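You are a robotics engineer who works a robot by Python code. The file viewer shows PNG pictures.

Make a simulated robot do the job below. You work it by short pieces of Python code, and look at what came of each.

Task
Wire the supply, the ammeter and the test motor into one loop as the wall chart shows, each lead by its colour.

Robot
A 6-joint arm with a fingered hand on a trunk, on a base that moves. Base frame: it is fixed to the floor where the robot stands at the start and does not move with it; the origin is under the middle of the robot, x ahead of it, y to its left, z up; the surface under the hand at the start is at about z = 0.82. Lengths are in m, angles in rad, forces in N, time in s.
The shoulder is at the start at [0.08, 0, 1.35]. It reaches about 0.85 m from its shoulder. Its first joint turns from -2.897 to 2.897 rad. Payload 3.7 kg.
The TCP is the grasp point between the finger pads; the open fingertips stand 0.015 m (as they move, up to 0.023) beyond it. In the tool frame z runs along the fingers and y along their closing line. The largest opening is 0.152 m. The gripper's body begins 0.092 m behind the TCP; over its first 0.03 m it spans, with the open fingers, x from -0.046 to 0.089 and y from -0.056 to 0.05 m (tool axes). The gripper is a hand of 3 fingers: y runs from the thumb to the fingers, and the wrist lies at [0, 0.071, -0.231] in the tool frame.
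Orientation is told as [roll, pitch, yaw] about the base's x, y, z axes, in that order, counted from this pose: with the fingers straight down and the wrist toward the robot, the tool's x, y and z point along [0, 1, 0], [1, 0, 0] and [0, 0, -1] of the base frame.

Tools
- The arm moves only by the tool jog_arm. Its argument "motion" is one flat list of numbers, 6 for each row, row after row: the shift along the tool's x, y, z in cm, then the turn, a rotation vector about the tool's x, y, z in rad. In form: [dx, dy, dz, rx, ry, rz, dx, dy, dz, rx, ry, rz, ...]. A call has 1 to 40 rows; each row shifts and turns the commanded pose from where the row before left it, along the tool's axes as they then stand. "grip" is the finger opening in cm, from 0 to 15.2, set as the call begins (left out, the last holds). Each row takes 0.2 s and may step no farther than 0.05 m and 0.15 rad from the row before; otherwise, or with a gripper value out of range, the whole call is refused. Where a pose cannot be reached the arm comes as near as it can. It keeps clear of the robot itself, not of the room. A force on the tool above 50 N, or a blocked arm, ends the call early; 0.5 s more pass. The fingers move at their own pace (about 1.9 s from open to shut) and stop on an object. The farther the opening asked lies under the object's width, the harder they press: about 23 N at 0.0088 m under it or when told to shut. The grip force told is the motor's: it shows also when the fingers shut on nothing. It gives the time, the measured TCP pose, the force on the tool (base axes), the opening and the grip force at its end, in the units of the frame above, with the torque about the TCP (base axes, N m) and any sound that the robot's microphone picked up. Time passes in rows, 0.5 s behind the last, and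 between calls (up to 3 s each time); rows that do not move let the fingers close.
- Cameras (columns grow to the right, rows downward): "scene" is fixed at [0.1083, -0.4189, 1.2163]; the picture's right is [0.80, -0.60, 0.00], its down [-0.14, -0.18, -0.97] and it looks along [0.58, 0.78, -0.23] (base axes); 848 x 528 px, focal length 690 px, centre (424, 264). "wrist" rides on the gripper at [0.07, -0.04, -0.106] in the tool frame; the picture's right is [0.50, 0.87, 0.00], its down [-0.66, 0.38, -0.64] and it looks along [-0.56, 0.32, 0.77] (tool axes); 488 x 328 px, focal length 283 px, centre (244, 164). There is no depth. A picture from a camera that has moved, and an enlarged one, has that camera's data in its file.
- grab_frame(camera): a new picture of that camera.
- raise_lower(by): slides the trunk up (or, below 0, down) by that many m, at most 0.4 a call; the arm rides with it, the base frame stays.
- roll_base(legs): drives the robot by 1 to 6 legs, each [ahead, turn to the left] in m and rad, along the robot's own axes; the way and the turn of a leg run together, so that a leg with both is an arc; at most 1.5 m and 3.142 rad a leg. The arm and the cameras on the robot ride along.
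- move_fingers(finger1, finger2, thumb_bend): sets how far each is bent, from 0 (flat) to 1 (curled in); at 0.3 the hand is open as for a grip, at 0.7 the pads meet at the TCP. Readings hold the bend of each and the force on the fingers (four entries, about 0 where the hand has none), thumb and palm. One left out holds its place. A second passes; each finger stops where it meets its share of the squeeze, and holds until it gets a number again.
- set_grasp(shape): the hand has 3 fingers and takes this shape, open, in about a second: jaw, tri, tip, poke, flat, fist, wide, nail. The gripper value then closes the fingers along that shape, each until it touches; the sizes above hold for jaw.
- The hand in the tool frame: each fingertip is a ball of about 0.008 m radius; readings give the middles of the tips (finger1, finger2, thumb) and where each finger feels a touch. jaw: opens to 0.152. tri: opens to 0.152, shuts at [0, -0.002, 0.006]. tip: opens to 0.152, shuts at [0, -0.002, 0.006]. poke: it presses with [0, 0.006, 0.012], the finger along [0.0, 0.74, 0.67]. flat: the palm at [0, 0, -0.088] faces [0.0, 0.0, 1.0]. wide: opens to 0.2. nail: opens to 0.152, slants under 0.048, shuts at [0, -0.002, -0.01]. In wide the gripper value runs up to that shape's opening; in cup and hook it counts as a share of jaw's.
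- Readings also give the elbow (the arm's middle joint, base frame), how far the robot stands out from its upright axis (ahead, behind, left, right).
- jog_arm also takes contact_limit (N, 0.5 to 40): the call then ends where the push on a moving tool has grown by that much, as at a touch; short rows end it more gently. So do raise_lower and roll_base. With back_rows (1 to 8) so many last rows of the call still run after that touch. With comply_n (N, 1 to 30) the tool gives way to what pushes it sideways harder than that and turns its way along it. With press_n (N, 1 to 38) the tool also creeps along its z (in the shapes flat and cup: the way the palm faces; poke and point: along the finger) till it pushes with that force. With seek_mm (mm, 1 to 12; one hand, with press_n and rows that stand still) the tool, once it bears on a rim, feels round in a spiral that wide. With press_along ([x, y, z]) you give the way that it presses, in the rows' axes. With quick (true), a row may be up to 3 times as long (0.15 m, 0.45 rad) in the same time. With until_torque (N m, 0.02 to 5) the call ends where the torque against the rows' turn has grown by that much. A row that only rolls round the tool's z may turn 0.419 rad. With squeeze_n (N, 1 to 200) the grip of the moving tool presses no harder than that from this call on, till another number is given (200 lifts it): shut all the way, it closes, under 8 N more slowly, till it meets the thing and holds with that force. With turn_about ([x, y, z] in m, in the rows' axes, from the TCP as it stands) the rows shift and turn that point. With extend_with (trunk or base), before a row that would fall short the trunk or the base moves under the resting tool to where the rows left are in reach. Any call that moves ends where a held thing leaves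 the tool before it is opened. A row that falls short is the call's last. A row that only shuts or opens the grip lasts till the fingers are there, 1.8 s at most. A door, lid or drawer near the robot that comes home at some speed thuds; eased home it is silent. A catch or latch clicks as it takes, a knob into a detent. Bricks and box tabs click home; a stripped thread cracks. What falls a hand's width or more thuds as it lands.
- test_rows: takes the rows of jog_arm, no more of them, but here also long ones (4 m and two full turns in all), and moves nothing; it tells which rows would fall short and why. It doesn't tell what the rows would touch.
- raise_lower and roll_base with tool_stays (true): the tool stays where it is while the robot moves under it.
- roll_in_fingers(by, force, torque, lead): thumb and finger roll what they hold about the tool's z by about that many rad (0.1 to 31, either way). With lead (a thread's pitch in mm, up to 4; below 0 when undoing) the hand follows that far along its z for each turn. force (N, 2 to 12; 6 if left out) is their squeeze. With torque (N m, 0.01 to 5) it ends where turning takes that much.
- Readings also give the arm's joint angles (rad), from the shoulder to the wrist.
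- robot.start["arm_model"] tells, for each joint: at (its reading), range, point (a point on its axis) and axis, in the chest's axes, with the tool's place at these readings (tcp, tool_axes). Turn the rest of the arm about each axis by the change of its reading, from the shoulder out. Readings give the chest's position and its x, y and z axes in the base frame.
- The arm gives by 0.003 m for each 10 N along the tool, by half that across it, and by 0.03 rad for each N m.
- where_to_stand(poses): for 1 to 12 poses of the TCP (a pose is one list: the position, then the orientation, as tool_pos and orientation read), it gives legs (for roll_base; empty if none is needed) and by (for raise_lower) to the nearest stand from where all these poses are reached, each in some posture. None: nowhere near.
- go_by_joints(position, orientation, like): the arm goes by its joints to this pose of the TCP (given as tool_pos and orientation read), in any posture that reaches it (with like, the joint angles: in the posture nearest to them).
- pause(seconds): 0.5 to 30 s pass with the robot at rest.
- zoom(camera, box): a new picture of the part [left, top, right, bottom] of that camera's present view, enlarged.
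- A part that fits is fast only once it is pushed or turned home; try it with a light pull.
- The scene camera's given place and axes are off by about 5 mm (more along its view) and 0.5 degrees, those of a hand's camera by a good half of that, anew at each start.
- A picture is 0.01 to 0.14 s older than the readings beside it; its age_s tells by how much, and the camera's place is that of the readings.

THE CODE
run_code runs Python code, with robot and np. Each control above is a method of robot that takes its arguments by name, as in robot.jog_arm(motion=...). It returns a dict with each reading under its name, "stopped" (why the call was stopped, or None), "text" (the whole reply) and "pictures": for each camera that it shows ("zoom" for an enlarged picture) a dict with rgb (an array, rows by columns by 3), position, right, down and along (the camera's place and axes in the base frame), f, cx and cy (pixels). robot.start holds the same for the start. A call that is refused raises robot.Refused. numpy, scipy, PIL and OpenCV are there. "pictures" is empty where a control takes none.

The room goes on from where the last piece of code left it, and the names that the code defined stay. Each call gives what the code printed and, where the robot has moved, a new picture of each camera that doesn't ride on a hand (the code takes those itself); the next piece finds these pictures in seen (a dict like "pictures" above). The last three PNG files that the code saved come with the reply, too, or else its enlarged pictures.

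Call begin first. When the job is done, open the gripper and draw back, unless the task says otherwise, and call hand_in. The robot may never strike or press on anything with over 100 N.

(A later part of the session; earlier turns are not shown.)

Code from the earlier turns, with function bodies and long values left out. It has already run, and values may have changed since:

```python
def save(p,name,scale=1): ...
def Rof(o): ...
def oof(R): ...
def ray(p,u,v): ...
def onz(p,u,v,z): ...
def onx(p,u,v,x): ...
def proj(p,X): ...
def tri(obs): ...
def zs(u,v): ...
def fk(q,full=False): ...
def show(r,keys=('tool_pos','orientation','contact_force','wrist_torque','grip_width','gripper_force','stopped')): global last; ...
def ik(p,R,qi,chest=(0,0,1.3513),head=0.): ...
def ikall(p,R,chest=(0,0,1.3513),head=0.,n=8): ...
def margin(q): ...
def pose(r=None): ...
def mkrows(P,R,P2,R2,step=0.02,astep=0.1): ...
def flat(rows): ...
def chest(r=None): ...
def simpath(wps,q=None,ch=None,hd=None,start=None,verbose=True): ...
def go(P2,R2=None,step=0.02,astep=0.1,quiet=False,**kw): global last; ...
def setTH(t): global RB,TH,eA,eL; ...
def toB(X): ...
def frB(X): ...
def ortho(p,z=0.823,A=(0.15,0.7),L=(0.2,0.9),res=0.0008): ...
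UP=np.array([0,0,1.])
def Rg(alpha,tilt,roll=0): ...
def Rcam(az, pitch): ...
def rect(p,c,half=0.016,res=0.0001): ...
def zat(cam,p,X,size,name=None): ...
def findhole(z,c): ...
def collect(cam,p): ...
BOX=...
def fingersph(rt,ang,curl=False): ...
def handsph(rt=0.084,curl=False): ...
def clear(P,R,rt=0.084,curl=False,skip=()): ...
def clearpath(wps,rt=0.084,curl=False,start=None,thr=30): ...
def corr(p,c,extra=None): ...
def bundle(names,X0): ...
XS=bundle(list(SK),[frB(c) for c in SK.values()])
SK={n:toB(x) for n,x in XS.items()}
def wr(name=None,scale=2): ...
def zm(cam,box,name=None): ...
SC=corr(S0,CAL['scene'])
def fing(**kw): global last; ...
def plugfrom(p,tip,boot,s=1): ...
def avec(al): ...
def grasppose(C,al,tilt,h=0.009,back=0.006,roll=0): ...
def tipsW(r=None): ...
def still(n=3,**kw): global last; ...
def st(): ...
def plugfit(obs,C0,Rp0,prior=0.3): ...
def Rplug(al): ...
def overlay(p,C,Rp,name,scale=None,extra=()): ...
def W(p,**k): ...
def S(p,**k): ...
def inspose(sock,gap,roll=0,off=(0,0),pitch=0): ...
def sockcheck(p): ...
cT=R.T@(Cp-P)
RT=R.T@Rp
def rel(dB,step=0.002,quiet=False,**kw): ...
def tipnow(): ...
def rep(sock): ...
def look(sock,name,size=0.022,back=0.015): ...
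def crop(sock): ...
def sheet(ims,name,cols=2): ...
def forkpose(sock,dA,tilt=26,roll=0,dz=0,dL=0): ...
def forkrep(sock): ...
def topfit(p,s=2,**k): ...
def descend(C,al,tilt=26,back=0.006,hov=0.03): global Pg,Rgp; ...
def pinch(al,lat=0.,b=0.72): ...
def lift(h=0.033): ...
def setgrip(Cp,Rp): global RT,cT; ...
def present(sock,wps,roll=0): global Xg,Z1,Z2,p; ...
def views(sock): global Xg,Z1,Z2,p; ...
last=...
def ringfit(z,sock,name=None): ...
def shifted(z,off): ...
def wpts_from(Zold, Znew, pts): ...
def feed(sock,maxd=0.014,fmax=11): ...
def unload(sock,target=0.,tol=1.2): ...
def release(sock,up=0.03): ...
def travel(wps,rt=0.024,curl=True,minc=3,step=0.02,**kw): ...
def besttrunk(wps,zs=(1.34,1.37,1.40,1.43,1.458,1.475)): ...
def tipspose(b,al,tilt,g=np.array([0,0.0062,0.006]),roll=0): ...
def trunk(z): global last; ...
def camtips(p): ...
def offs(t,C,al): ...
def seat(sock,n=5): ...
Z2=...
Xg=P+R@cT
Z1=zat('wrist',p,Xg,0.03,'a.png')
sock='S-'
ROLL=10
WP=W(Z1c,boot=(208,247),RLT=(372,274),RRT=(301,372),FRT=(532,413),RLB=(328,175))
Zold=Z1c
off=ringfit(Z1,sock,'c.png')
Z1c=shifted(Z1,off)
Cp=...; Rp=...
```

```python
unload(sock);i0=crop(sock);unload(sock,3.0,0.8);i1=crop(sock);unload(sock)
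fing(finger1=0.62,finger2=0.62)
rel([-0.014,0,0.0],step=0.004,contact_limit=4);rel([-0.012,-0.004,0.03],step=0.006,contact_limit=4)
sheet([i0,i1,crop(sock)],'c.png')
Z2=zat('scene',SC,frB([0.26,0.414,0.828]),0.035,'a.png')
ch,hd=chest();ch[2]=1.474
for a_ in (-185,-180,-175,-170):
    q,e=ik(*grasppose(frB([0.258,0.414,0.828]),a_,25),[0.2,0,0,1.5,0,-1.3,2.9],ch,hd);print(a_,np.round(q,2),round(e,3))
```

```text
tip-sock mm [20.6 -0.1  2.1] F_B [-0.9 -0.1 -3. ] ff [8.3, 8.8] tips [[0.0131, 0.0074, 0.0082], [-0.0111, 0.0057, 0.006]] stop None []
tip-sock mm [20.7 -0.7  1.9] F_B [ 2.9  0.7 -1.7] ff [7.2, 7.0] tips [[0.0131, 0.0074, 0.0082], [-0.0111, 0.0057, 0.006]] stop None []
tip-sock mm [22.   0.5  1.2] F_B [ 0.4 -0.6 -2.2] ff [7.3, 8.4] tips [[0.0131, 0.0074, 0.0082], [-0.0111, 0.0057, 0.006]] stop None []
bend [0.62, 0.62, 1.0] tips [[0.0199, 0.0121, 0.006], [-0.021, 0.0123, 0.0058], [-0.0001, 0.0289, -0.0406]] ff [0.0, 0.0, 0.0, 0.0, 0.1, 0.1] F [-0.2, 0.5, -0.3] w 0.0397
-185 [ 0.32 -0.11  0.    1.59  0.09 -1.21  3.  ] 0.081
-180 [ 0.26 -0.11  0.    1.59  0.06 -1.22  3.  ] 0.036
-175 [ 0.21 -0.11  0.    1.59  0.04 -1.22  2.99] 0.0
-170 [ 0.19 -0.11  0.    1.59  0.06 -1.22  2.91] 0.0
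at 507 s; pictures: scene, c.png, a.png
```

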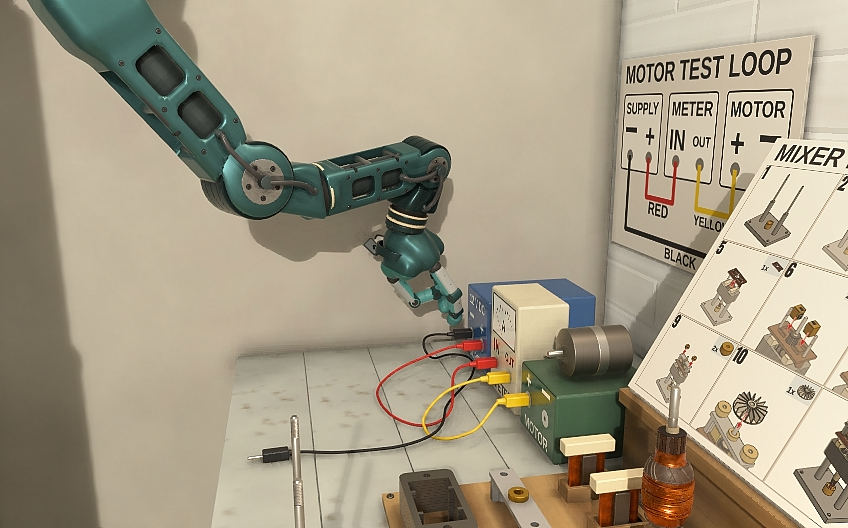

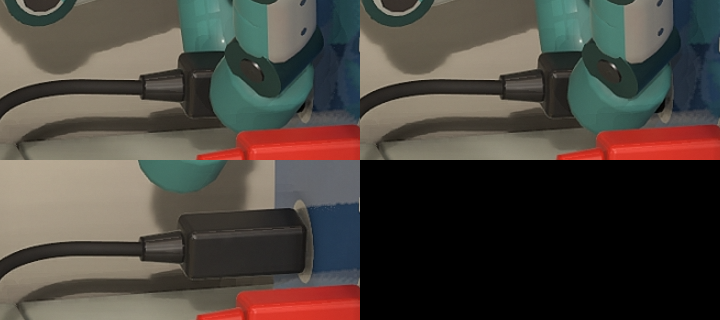

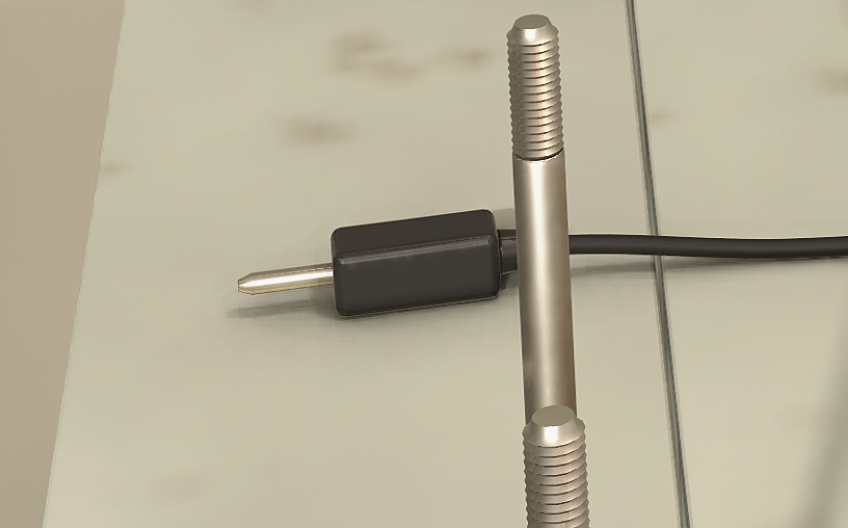

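```python
C,al=topfit(Z2,s=1,RRT=(493,209),RLT=(498,235),FLT=(337,258),FRT=(332,229))
trunk(1.43)
if travel([(frB([0.47,0.63,0.90]),Rg(0,33,4))],0.024):
    trunk(1.474);fing(finger1=0.55,finger2=0.55)
    Pg,Rgp=grasppose(C,-168,25)
    if travel([(frB([0.40,0.53,0.905]),Rg(-50,32)),(frB([0.31,0.45,0.895]),Rg(-115,28)),(Pg+UP*0.038,Rgp)],0.037):
        p=wr();Z1=zat('wrist',p,C,0.035,'a.png')
```

```text
top centre [0.2585 0.4154] alpha -175.1 res mm 0.5
trunk [0.1549, 0.3946, 1.4285] [0.751, 0.3951, 0.9028] None
  q [-0.32  0.29  0.    1.49  0.12 -1.86  0.5 ] err 0.0 margin 0.15 jump 0.24
  clear {'wall': (25, 'cam'), 'supply': (27, 'f2_5')}
go: pos [0.691  0.3725 0.9027] err mm [-1.1 -0.1  2.7] ang 0.003 F [0.4, 0.1, 0.1] stop None q [-0.319, 0.288, 0.0, 1.499, 0.124, -1.862, 0.499]
trunk [0.1539, 0.3934, 1.4761] [0.6928, 0.3708, 0.9003] None
bend [0.55, 0.55, 1.0] tips [[0.0326, 0.0181, 0.006], [-0.032, 0.0189, 0.0054], [-0.0002, 0.0289, -0.0396]] ff [0.0, 0.0, 0.0, 0.0, 0.0, 0.0] F [0.2, -0.3, -0.4] w 0.0421
  q [-0.29  0.12  0.    1.57  0.14 -1.72  1.33] err 0.0 margin 0.28 jump 0.15
  q [-0.06 -0.05  0.    1.74  0.17 -1.57  2.22] err 0.0 margin 0.28 jump 0.15
  q [ 0.18 -0.13  0.    1.74  0.06 -1.36  2.9 ] err 0.0 margin 0.11 jump 0.15
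  clear {}
go: pos [0.5854 0.3139 0.9059] err mm [-1.   2.4  0.9] ang 0.005 F [-0.1, -0.1, 1.3] stop None q [-0.29, 0.119, 0.0, 1.578, 0.138, -1.73, 1.332]
go: pos [0.4719 0.2757 0.8946] err mm [ 0.9 -1.3 -0.4] ang 0.004 F [0.5, 0.7, -0.3] stop None q [-0.047, -0.044, 0.0, 1.745, 0.169, -1.573, 2.217]
go: pos [0.4253 0.2634 0.8719] err mm [ 0.1 -0.4  0.9] ang 0.007 F [-0.5, -0.4, -0.6] stop None q [0.182, -0.127, 0.0, 1.749, 0.058, -1.365, 2.897]
at 519 s; pictures: scene, a.png
```

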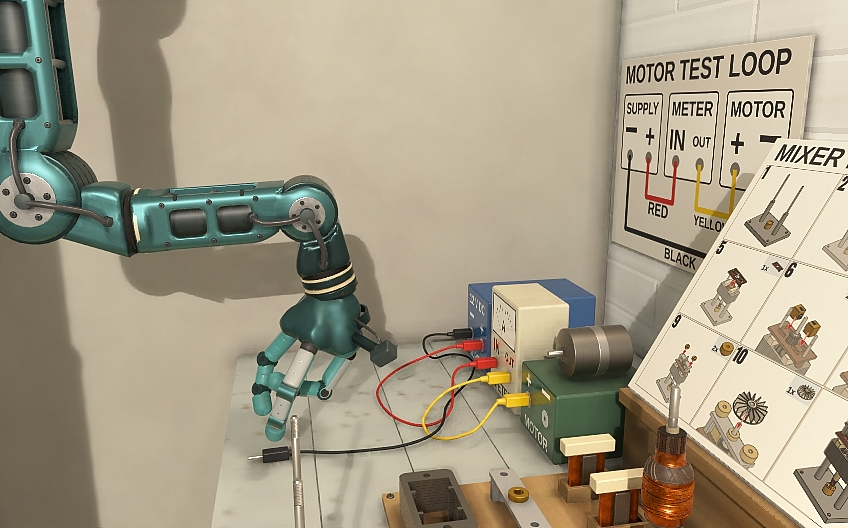

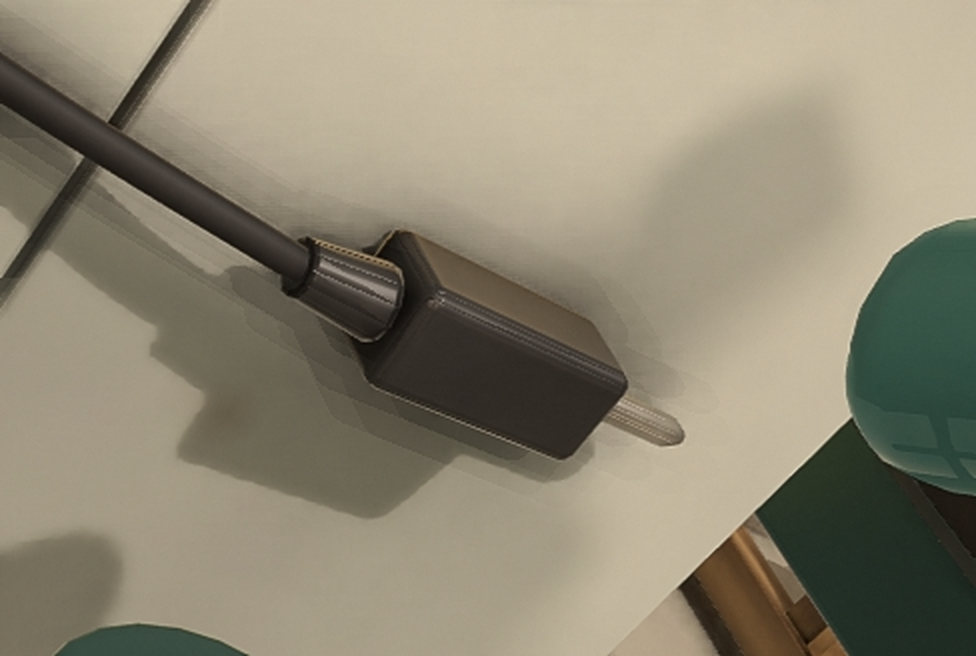

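```python
C1,al1=plugfrom(Z1,(684,437),(298,267),2)
C,al=topfit(Z1,RLT=(434,297),RRT=(370,384),FRT=(565,461),FLT=(629,383))
al=max((al+al1)/2,-173)
if descend(C,al,25):
    p=wr();offs(camtips(p),C,al);Z1=zat('wrist',p,C,0.03,'a.png');zat('scene',SC,C,0.03,'b.png')
```

```text
tip [0.2234 0.4157 0.828 ] boot [0.2816 0.4196 0.828 ] len 0.0583 centre [0.2565 0.4179 0.828 ] alpha -176.2
top centre [0.2565 0.4181] alpha -175.9 res mm 0.4
  q [ 0.19 -0.13  0.    1.71  0.04 -1.33  2.98] err 0.0 margin 0.02 jump 0.08
  q [ 0.19 -0.12  0.    1.64  0.04 -1.26  2.98] err 0.0 margin 0.02 jump 0.08
  q [ 0.19 -0.11  0.    1.58  0.04 -1.21  2.97] err 0.0 margin 0.02 jump 0.08
  clear {'table': (5, 'f1_6')}
bend [0.62, 0.62, 1.0] tips [[0.0209, 0.0115, 0.007], [-0.0211, 0.0124, 0.0056], [-0.0002, 0.0289, -0.0396]] ff [0.1, 0.0, 0.0, 0.0, 0.0, 0.0] F [0.0, -0.1, 0.9] w 0.0384
go: pos [0.4236 0.266  0.8631] err mm [-0.5  0.2  0.1] ang 0.005 F [0.1, 0.5, -0.7] stop None q [0.195, -0.127, 0.0, 1.714, 0.049, -1.332, 2.971]
go: pos [0.4233 0.2649 0.8452] err mm [-0.8 -0.9  0.2] ang 0.005 F [-0.2, -0.3, -0.1] stop None q [0.188, -0.119, 0.0, 1.637, 0.042, -1.26, 2.972]
go: pos [0.4246 0.2671 0.8316] err mm [0.5 1.3 3.6] ang 0.003 F [0.0, 0.2, 0.7] stop stopped in row 16: the force on the tool changed by as much as was asked; the commanded pose now lies on the row's line, as far along as the tool got q [0.182, -0.112, 0.0, 1.58, 0.04, -1.21, 2.978]
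tips [[0.2613 0.3993 0.8309]
 [0.257  0.4397 0.8315]] along mm -2.9 lateral mm -1.1
along [-1.8 -2.5] lateral [ 20.4 -20.2] z [0.8302 0.8309]
at 525 s; pictures: scene, a.png, b.png
```

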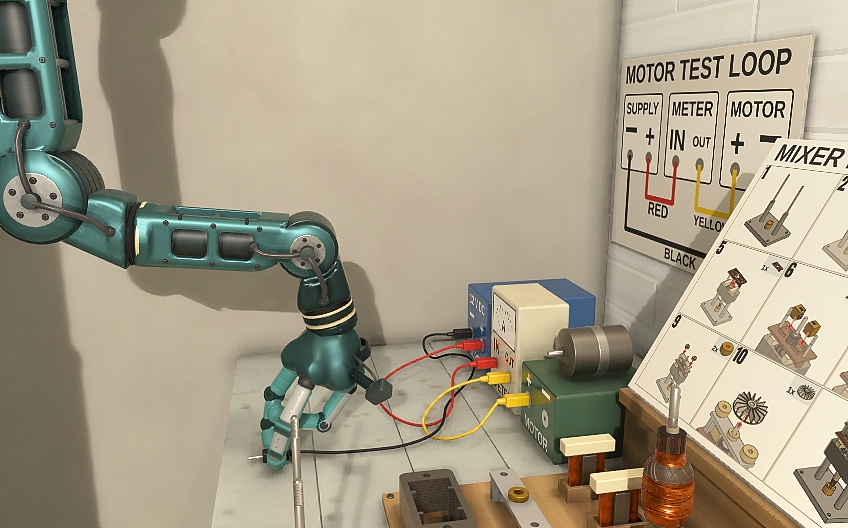

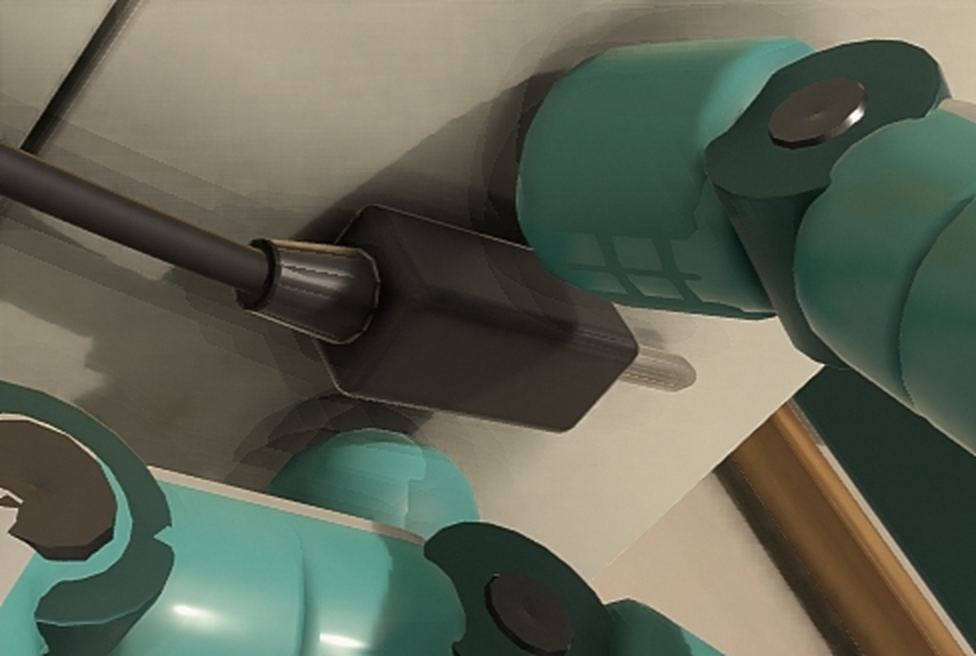

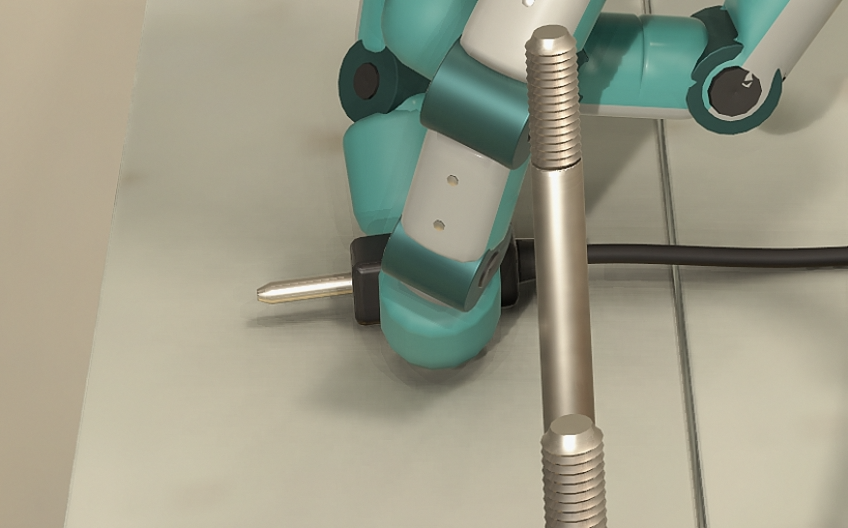

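```python
o,d=ray(SC,546,355);print('shaft tip',toB(o+d*(0.394-o@eL)/(d@eL)));BOX['motor'][0]=0.57
a=toB(avec(al));s=toB(np.cross(UP,avec(al)));rel(-a*0.001+s*0.0008+np.array([0,0,0.0018]))
fing(finger1=0.655,finger2=0.655);fing(finger1=0.73,finger2=0.73)
lift(0.04)
P,R=pose();Xg=P+R@cT
p=wr();Z1=zat('wrist',p,Xg,0.03,'a.png')
pre=[(frB([0.275,0.385,0.885]),Rg(-125,25)),(frB([0.31,0.36,0.885]),Rg(-75,29)),(frB([0.36,0.355,0.885]),Rg(-25,32))]
if min(last['finger forces'][:2])>5 and travel(pre,0.014,step=0.01,astep=0.07,contact_limit=6):
    st();zm('scene',[250,310,550,500],'b.png')
```

```text
shaft tip [0.5753 0.394  0.934 ]
bend [0.65, 0.65, 0.99] tips [[0.0165, 0.0085, 0.0059], [-0.0153, 0.0097, 0.0058], [-0.0002, 0.0289, -0.0396]] ff [0.0, 0.0, 0.0, 0.1, 0.0, 0.0] F [-0.7, 0.1, 0.2] w 0.0379
bend [0.67, 0.67, 1.0] tips [[0.0119, 0.0066, 0.0064], [-0.012, 0.0069, 0.0068], [-0.0008, 0.0299, -0.0413]] ff [7.9, 8.8, 0.0, 0.1, 0.0, 0.0] F [0.7, 0.0, 3.8] w 0.0388
go: pos [0.4249 0.2654 0.8411] err mm [ 0.  -0.8 -1.4] ang 0.001 F [-0.6, 0.2, -0.1] stop None q [0.185, -0.117, 0.0, 1.621, 0.04, -1.244, 2.976]
tips [[0.0119, 0.0066, 0.0064], [-0.013, 0.0066, 0.0076]] ff [7.4, 7.4, 0.0] F [-0.6, 0.2, -0.1] touch [[0.0061, 0.0075, 0.0067], [-0.0072, 0.0064, 0.007], None]
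go: pos [0.4257 0.2671 0.8742] err mm [ 0.8  0.9 -0.3] ang 0.001 F [0.9, 0.1, -0.2] stop None q [0.182, -0.131, 0.0, 1.763, 0.038, -1.372, 2.985]
tips [[0.0119, 0.0066, 0.0064], [-0.013, 0.0066, 0.0076]] ff [7.4, 7.4, 0.0] F [0.9, 0.1, -0.2] touch [[0.0058, 0.0068, 0.0076], [-0.0068, 0.0073, 0.0071], None]
  q [ 0.24 -0.16  0.    1.83  0.23 -1.53  2.1 ] err 0.0 margin 0.16 jump 0.15
  q [ 0.25 -0.15  0.    1.81  0.18 -1.72  1.23] err 0.0 margin 0.16 jump 0.16
  q [ 0.35 -0.12  0.    1.77  0.03 -1.78  0.24] err 0.0 margin 0.16 jump 0.17
  clear {}
go: pos [0.412  0.2319 0.885 ] err mm [ 0.1 -0.9  0. ] ang 0.009 F [-1.4, 0.1, 0.2] stop None q [0.246, -0.161, 0.0, 1.831, 0.234, -1.541, 2.096]
go: pos [0.4332 0.1959 0.8862] err mm [0.2 0.5 1.2] ang 0.003 F [0.3, 0.0, -1.0] stop None q [0.255, -0.155, 0.0, 1.813, 0.18, -1.723, 1.227]
go: pos [0.4764 0.1701 0.8832] err mm [ 0.2  0.3 -1.8] ang 0.006 F [-0.2, 1.0, -0.5] stop None q [0.363, -0.124, 0.0, 1.768, 0.033, -1.778, 0.223]
tips [[0.0119, 0.0066, 0.0064], [-0.0124, 0.0076, 0.0083]] ff [7.3, 7.4, 0.1] F [-0.2, 1.0, -0.5] touch [[0.006, 0.0067, 0.0078], [-0.0066, 0.007, 0.0072], None]
at 540 s; pictures: scene, a.png, b.png
```

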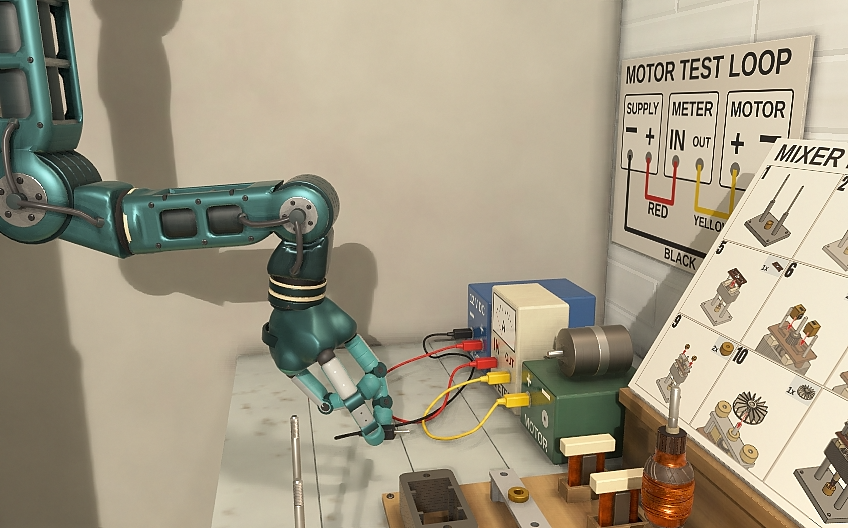

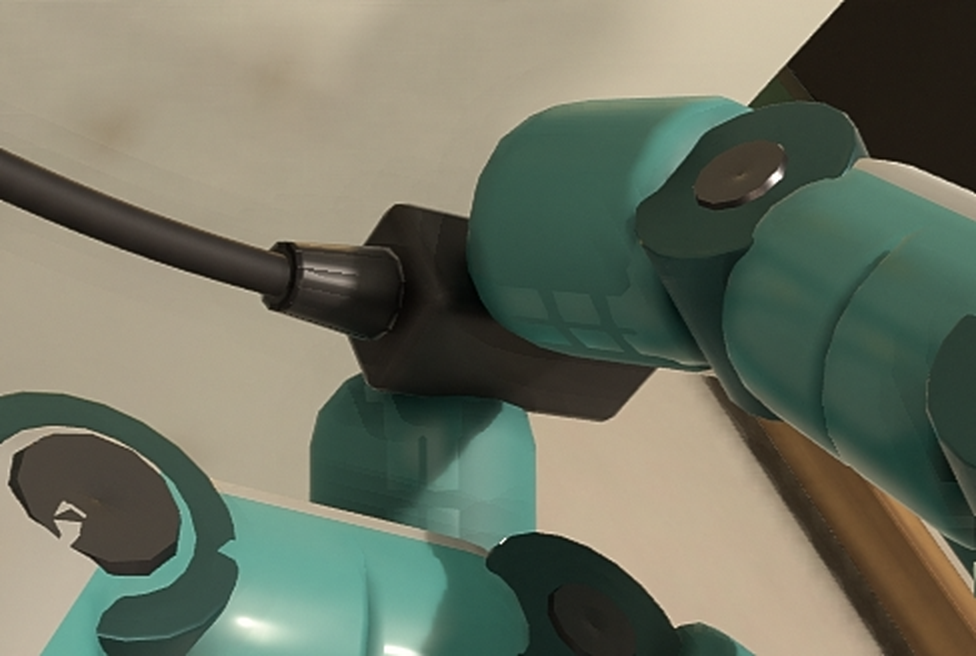

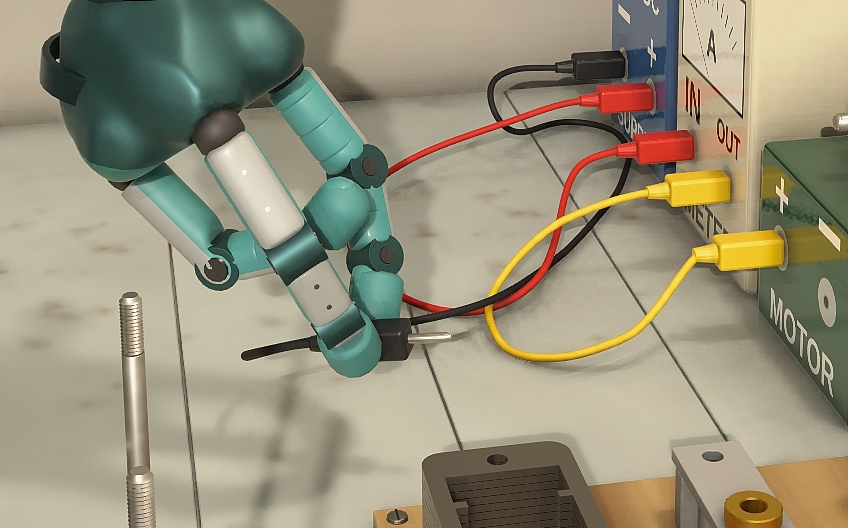

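```python
sock='M-'
present(sock,[(frB([0.42,0.36,0.88]),Rg(-5,27)),inspose(sock,0.06,off=(0,0.003))])
off=ringfit(Z1,sock,'c.png')
```

```text
q [ 0.36  0.1   0.    1.51 -0.03 -1.84 -0.13] err 0.0 margin 0.17 jump 0.12
  q [ 0.31  0.25  0.    1.3  -0.09 -1.8  -0.22] err 0.0 margin 0.17 jump 0.12
  q [ 0.29  0.42  0.    1.02 -0.09 -1.69 -0.19] err 0.0 margin 0.17 jump 0.15
  q [ 0.29  0.56  0.    0.78 -0.08 -1.59 -0.17] err 0.0 margin 0.17 jump 0.24
  clear {'mbox': (7, 'f2_3'), 'motor': (15, 'th_6')}
go: pos [0.532  0.1465 0.8806] err mm [-0.7 -2.4  0.6] ang 0.007 F [-0.6, -0.3, -0.1] stop None q [0.367, 0.101, 0.0, 1.524, -0.03, -1.843, -0.134]
tips [[0.0119, 0.0066, 0.0064], [-0.0124, 0.0076, 0.0083]] ff [7.5, 7.5, 0.0] F [-0.6, -0.3, -0.1] touch [[0.0058, 0.0073, 0.0065], [-0.0069, 0.007, 0.0067], None]
go: pos [0.5721 0.1371 0.8744] err mm [ 1.2  0.4 -0.3] ang 0.008 F [-0.2, 0.0, -0.4] stop None q [0.307, 0.253, 0.0, 1.299, -0.096, -1.808, -0.211]
tips [[0.0119, 0.0066, 0.0064], [-0.0124, 0.0076, 0.0083]] ff [7.6, 7.4, 0.0] F [-0.2, 0.0, -0.4] touch [[0.0061, 0.0074, 0.0067], [-0.0069, 0.007, 0.0067], None]
go: pos [0.6137 0.1171 0.8715] err mm [-0.7  0.7 -0.2] ang 0.003 F [0.3, 0.6, 0.1] stop None q [0.297, 0.415, 0.0, 1.037, -0.086, -1.703, -0.192]
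tips [[0.0119, 0.0066, 0.0064], [-0.0124, 0.0076, 0.0083]] ff [7.5, 7.4, 0.1] F [0.3, 0.6, 0.1] touch [[0.0057, 0.0069, 0.0073], [-0.0073, 0.0072, 0.0073], None]
pred W {'boot': (198, 260), 'RLT': (363, 285), 'RRT': (285, 381), 'FRT': (523, 425), 'RLB': (313, 188)}
pred S {'boot': (218, 284), 'tip': (518, 256), 'RLT': (264, 236), 'RRB': (281, 321), 'FRB': (433, 307)} sock [584.2443 249.6114]
ring seen - map mm [ 0.  -1.1  0.7]
at 547 s; pictures: scene, a.png, b.png, c.png
```

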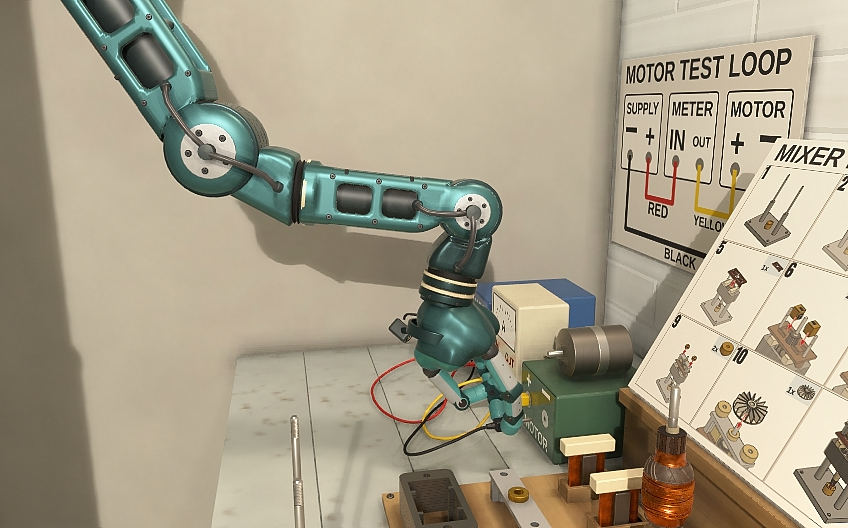

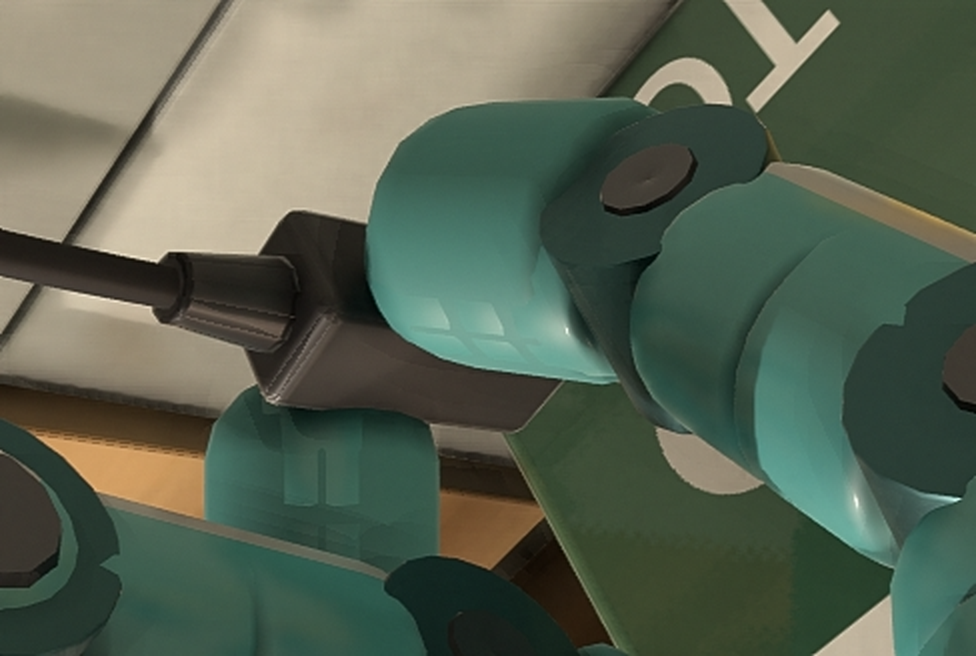

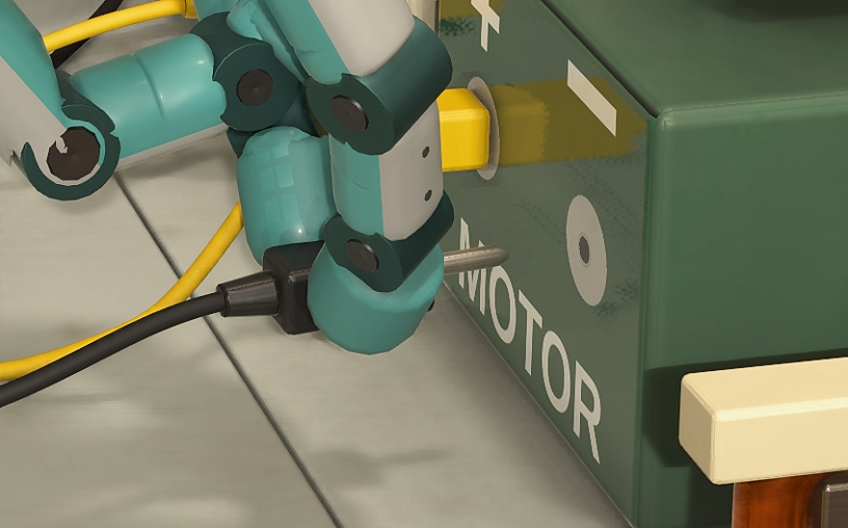

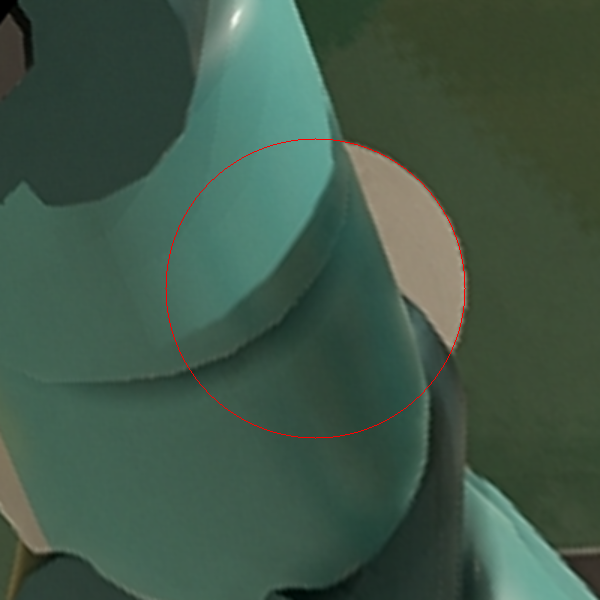

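```python
Z1c=shifted(Z1,off)
WP=W(Z1c,boot=(173,288),RLT=(331,313),RRT=(267,402),FRT=(521,433),RLB=(294,210));Zold=Z1c
Cp,Rp=plugfit(WP+S(Z2,boot=(222,299),tip=(509,253),RLT=(263,250),RRB=(286,335),FRB=(435,309)),Xg,pose()[1]@RT)
setgrip(Cp,Rp);rep(sock)
print({k:v for k,v in clear(*inspose(sock,-0.022),0.014,True).items() if v[0]<30})
trunk(1.45)
go(*inspose(sock,0.004),step=0.003,astep=0.03,contact_limit=4);still(2);rep(sock)
views(sock);off=ringfit(Z1,sock,'c.png')
```

```text
res mm {'bootw': [-0.3, 0.1], 'RLTw': [0.0, -0.2], 'RRTw': [-0.3, -0.2], 'FRTw': [-0.1, -0.4], 'RLBw': [-0.4, -0.1], 'boots': [0.1, -0.0], 'tips': [0.7, -0.2], 'RLTs': [0.2, -0.4], 'RRBs': [0.2, -0.3], 'FRBs': [-0.2, -0.0]}
centre [0.5197 0.3657 0.8655] tip [0.5526 0.3686 0.8663] yaw 5.1 pitch 1.4 roll 2.9
cT [-0.0001  0.0092  0.0109] axisT [0.0393 0.9172 0.3965]
tip-sock mm [-13.1   2.6  -0.4] F_B [0.  0.7 0.1] ff [7.5, 7.4] tips [[0.0119, 0.0066, 0.0064], [-0.0124, 0.0076, 0.0083]] stop None []
{'mbox': (2, 'f1_2'), 'motor': (6, 'f1_2')}
trunk [0.1539, 0.3936, 1.4497] [0.6135, 0.117, 0.8713] None
go: pos [0.6231 0.1162 0.8739] err mm [0.4 1.3 0.9] ang 0.012 F [0.1, 0.4, 0.3] stop None q [0.257, 0.44, 0.0, 1.1, -0.099, -1.813, -0.072]
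tip-sock mm [-4.4  1.6  1.1] F_B [ 0.  -0.  -0.2] ff [7.5, 7.5] tips [[0.0119, 0.0066, 0.0064], [-0.0124, 0.0076, 0.0083]] stop None []
pred W {'boot': (177, 278), 'RLT': (341, 300), 'RRT': (271, 392), 'FRT': (528, 423), 'RLB': (297, 199)}
pred S {'boot': (217, 285), 'tip': (515, 255), 'RLT': (262, 237), 'RRB': (281, 322), 'FRB': (432, 306)} sock [540.6443 262.0114]
ring seen - map mm [ 0.  -1.5  0.2]
at 550 s; pictures: scene, a.png, b.png, c.png
```

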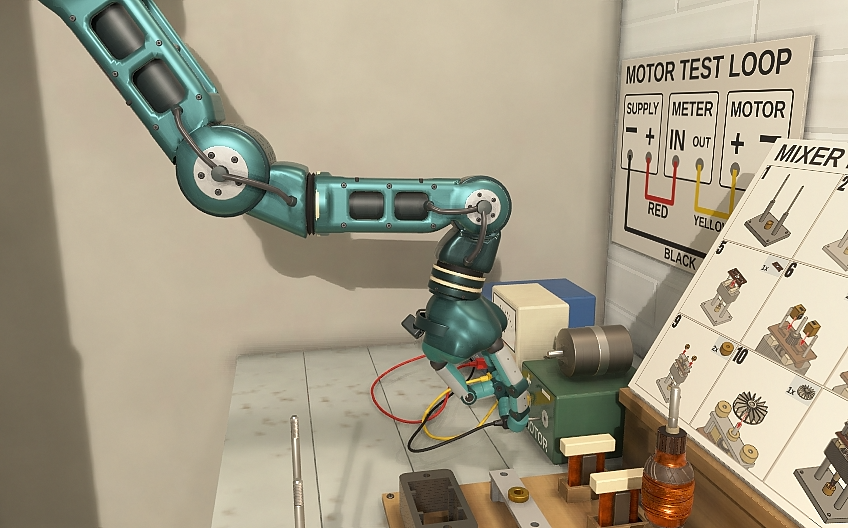

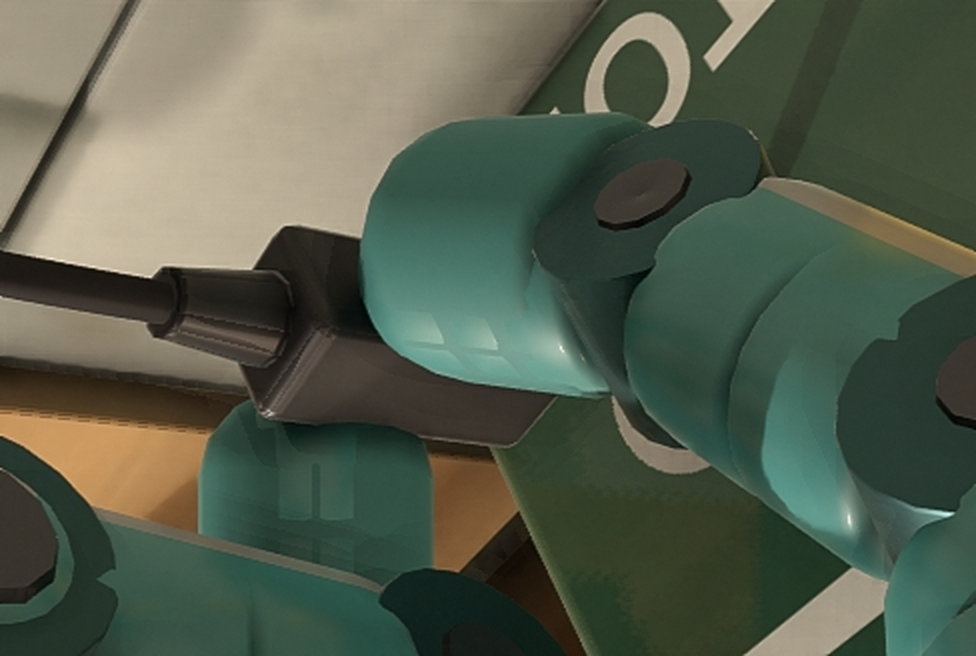

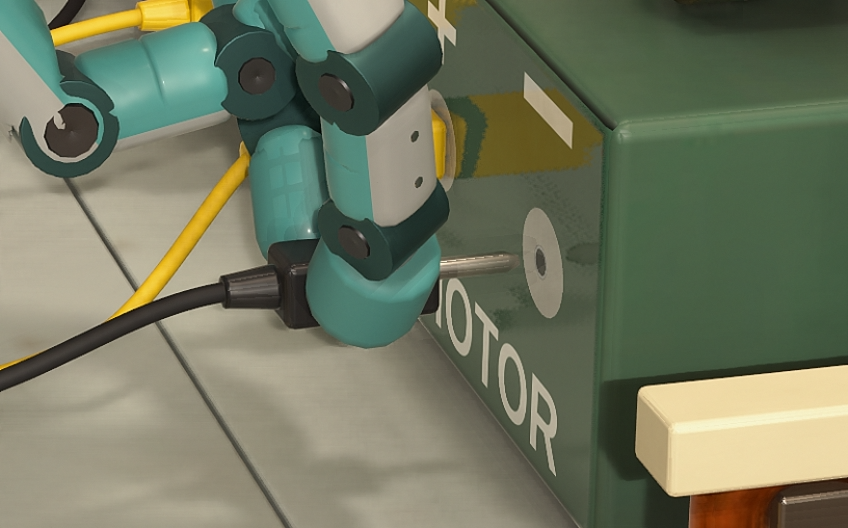

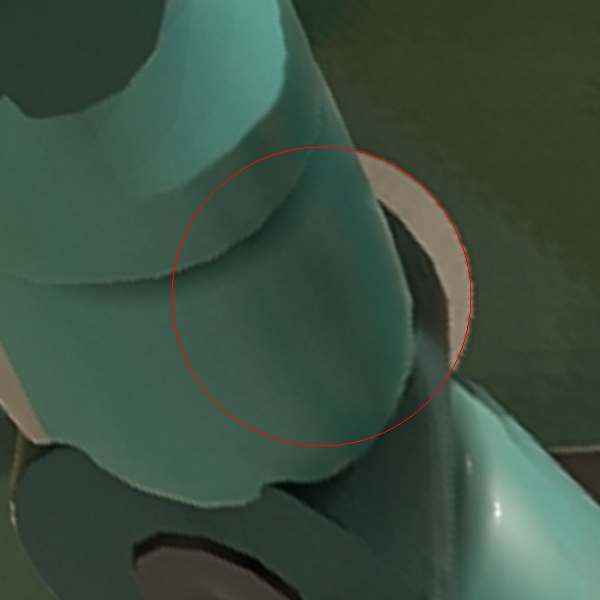

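```python
Z1c=shifted(Z1,off)
Cp,Rp=plugfit(wpts_from(Zold,Z1c,WP)+S(Z2,boot=(224,292),tip=(518,260),RLT=(267,245),RRB=(290,330),FRB=(440,311)),Xg,pose()[1]@RT)
setgrip(Cp,Rp);rep(sock)
ims=feed(sock,maxd=0.020,fmax=8.5)
```

```text
res mm {'bootw': [-0.2, 0.1], 'RLTw': [-0.0, -0.2], 'RRTw': [-0.2, -0.2], 'FRTw': [0.0, -0.4], 'RLBw': [-0.4, 0.1], 'boots': [0.1, 0.0], 'tips': [0.8, -0.3], 'RLTs': [0.3, -0.2], 'RRBs': [-0.3, -0.3], 'FRBs': [-0.2, 0.0]}
centre [0.5291 0.3658 0.8672] tip [0.5621 0.3663 0.8677] yaw 0.8 pitch 0.9 roll 0.3
cT [-0.0017  0.0097  0.0117] axisT [0.0466 0.9202 0.3887]
tip-sock mm [-3.6  0.2  1. ] F_B [ 0.  -0.  -0.2] ff [7.5, 7.5] tips [[0.0119, 0.0066, 0.0064], [-0.0124, 0.0076, 0.0083]] stop None []
tip-sock mm [ 1.4 -0.9 -0.3] F_B [ 0.4  0.  -0.3] ff [7.6, 7.4] tips [[0.0119, 0.0066, 0.0064], [-0.0124, 0.0076, 0.0083]] stop None []
tip-sock mm [ 3.9 -0.6  0.1] F_B [-0.1  0.   0.3] ff [7.6, 7.6] tips [[0.0119, 0.0066, 0.0064], [-0.0124, 0.0076, 0.0083]] stop None []
tip-sock mm [ 6.4 -1.3 -1.8] F_B [-2.6 -0.1  0.3] ff [8.6, 8.3] tips [[0.0114, 0.0073, 0.0067], [-0.0125, 0.0082, 0.0082]] stop None []
tip-sock mm [ 9.7 -1.2 -1.1] F_B [-2.5 -0.1  0.2] ff [8.7, 8.6] tips [[0.0105, 0.0071, 0.0071], [-0.0125, 0.0082, 0.0082]] stop None []
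tip-sock mm [12.  -1.3 -0.8] F_B [-3.4  0.1  0.2] ff [8.6, 8.7] tips [[0.0105, 0.0071, 0.0071], [-0.0125, 0.0082, 0.0082]] stop None []
tip-sock mm [12.9 -1.3 -1.4] F_B [-5.9 -0.1  0.7] ff [9.6, 9.3] tips [[0.0118, 0.007, 0.006], [-0.0125, 0.0082, 0.0082]] stop None []
tip-sock mm [15.  -1.1 -0.7] F_B [-8.6 -0.2  1.1] ff [10.3, 10.1] tips [[0.0108, 0.0057, 0.0068], [-0.0126, 0.0071, 0.0072]] stop None []
at 563 s; pictures: scene, a.png
```

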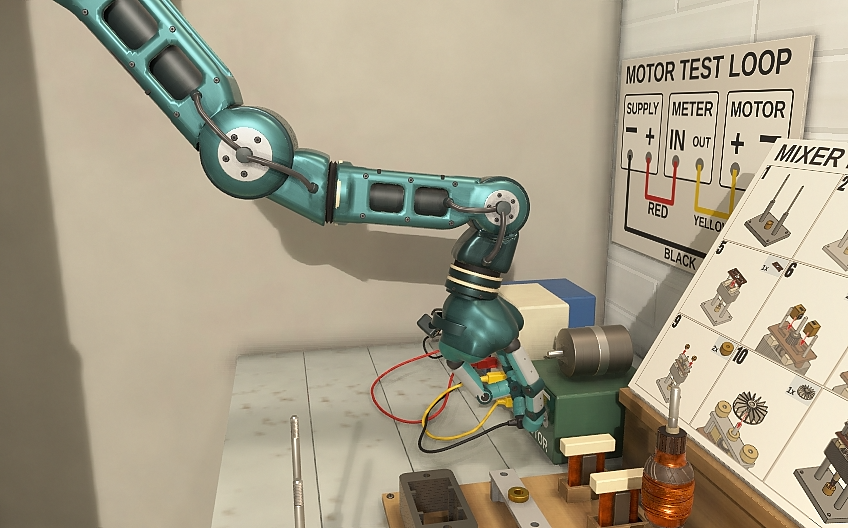

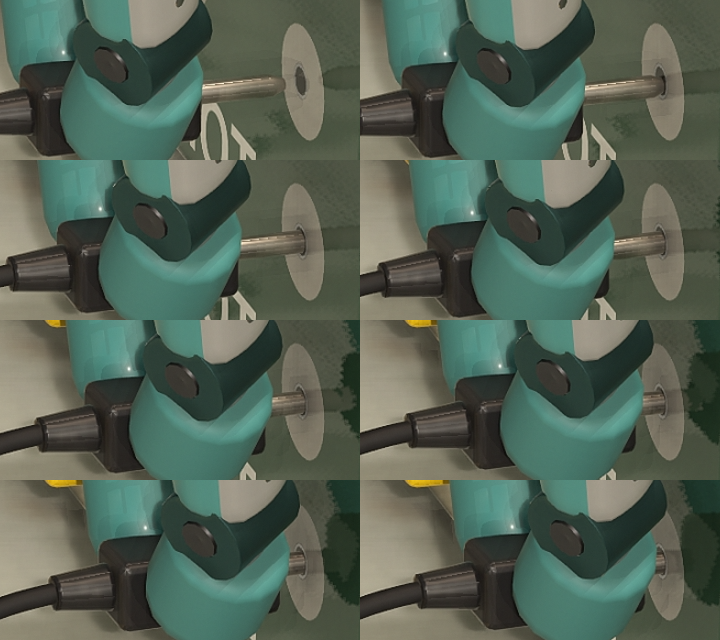

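```python
unload(sock);fing(finger1=0.63,finger2=0.63)
P,R=pose();g=P+R@np.array([0,0.007,0.007]);print('grip pt now',toB(g)-SK[sock])
R2=Rg(0,27);g2=g-eA*0.0055
go(g2-R2@np.array([0,0.007,0.007]),R2,step=0.002,astep=0.03,contact_limit=4)
fing(finger1=0.655,finger2=0.655);fing(finger1=0.73,finger2=0.73);still(3)
setgrip(XS[sock]-eA*0.020,Rplug(0));rep(sock)
look(sock,'b.png',0.03)
ims=[];snapped=None
for i in range(12):
    rel([0.003 if toB(last['mean force'])[0]>-7 else 0.002,0,0.0001],step=0.001);h='snap' in last['text'];still(3);h=h or 'snap' in last['text'];rep(sock);ims.append(crop(sock))
    if h: snapped=i;print('SNAP')
    F=toB(last['mean force'])[0]
    if F<-16 or (snapped is not None and i>snapped and F<-11) or tipnow()[0]-SK[sock][0]>0.026: break
sheet(ims[-6:],'a.png')
```

```text
tip-sock mm [13.  -1.1 -0.8] F_B [-0.8  0.2  0.2] ff [8.6, 8.2] tips [[0.0113, 0.0067, 0.0068], [-0.0129, 0.0077, 0.0084]] stop None []
bend [0.63, 0.63, 1.0] tips [[0.0185, 0.0116, 0.0067], [-0.0195, 0.0121, 0.0064], [0.0005, 0.0302, -0.0402]] ff [0.1, 0.1, 0.1, 0.1, 0.0, 0.0] F [-0.4, -0.3, 0.2] w 0.0389
grip pt now [-0.0244  0.0005  0.0018]
go: pos [0.6315 0.1081 0.8726] err mm [-0.4 -1.9  1. ] ang 0.005 F [1.0, -0.3, 0.3] stop None q [0.304, 0.445, 0.0, 1.082, -0.04, -1.751, -0.152]
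bend [0.65, 0.65, 1.0] tips [[0.0165, 0.0093, 0.0059], [-0.0147, 0.009, 0.0061], [0.0005, 0.0302, -0.0402]] ff [0.1, 0.0, 0.0, 0.0, 0.1, 0.1] F [0.3, -0.1, 0.6] w 0.0382
bend [0.66, 0.67, 1.0] tips [[0.0131, 0.007, 0.0069], [-0.0117, 0.0074, 0.0072], [0.0005, 0.0302, -0.0402]] ff [8.2, 8.1, 0.1, 0.1, 0.0, 0.1] F [1.2, -0.3, 0.3] w 0.0389
cT [0.0013 0.0139 0.0135] axisT [0.0041 0.8911 0.4538]
tip-sock mm [13.  0.  0.] F_B [ 1.2 -0.1  0.2] ff [7.8, 8.1] tips [[0.0131, 0.007, 0.0069], [-0.0117, 0.0074, 0.0072]] stop None []
tip-sock mm [13.9  0.2 -0.9] F_B [-2.5  0.5  0.7] ff [9.6, 9.4] tips [[0.012, 0.0061, 0.0065], [-0.0117, 0.0074, 0.0072]] stop None []
tip-sock mm [13.7  0.  -1.3] F_B [-6.3 -0.3  1.1] ff [10.8, 11.1] tips [[0.012, 0.0061, 0.0065], [-0.0117, 0.0074, 0.0072]] stop None []
tip-sock mm [15.6  0.3 -0.6] F_B [-8.9  0.3  1.1] ff [12.2, 11.9] tips [[0.012, 0.0061, 0.0065], [-0.0121, 0.0076, 0.0068]] stop None []
tip-sock mm [16.5  1.4 -0.5] F_B [-10.9   0.3   0.9] ff [13.0, 12.8] tips [[0.012, 0.0061, 0.0065], [-0.0121, 0.0076, 0.0068]] stop None []
tip-sock mm [20.   0.4 -0.2] F_B [-8.8  0.4  1.4] ff [13.1, 12.6] tips [[0.012, 0.0061, 0.0065], [-0.0121, 0.0076, 0.0068]] stop None []
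SNAP
tip-sock mm [20.8  0.9  0.1] F_B [-11.2  -0.4   2.1] ff [13.2, 13.6] tips [[0.012, 0.0061, 0.0065], [-0.0121, 0.0076, 0.0068]] stop None []
at 582 s; pictures: scene, b.png, a.png
```

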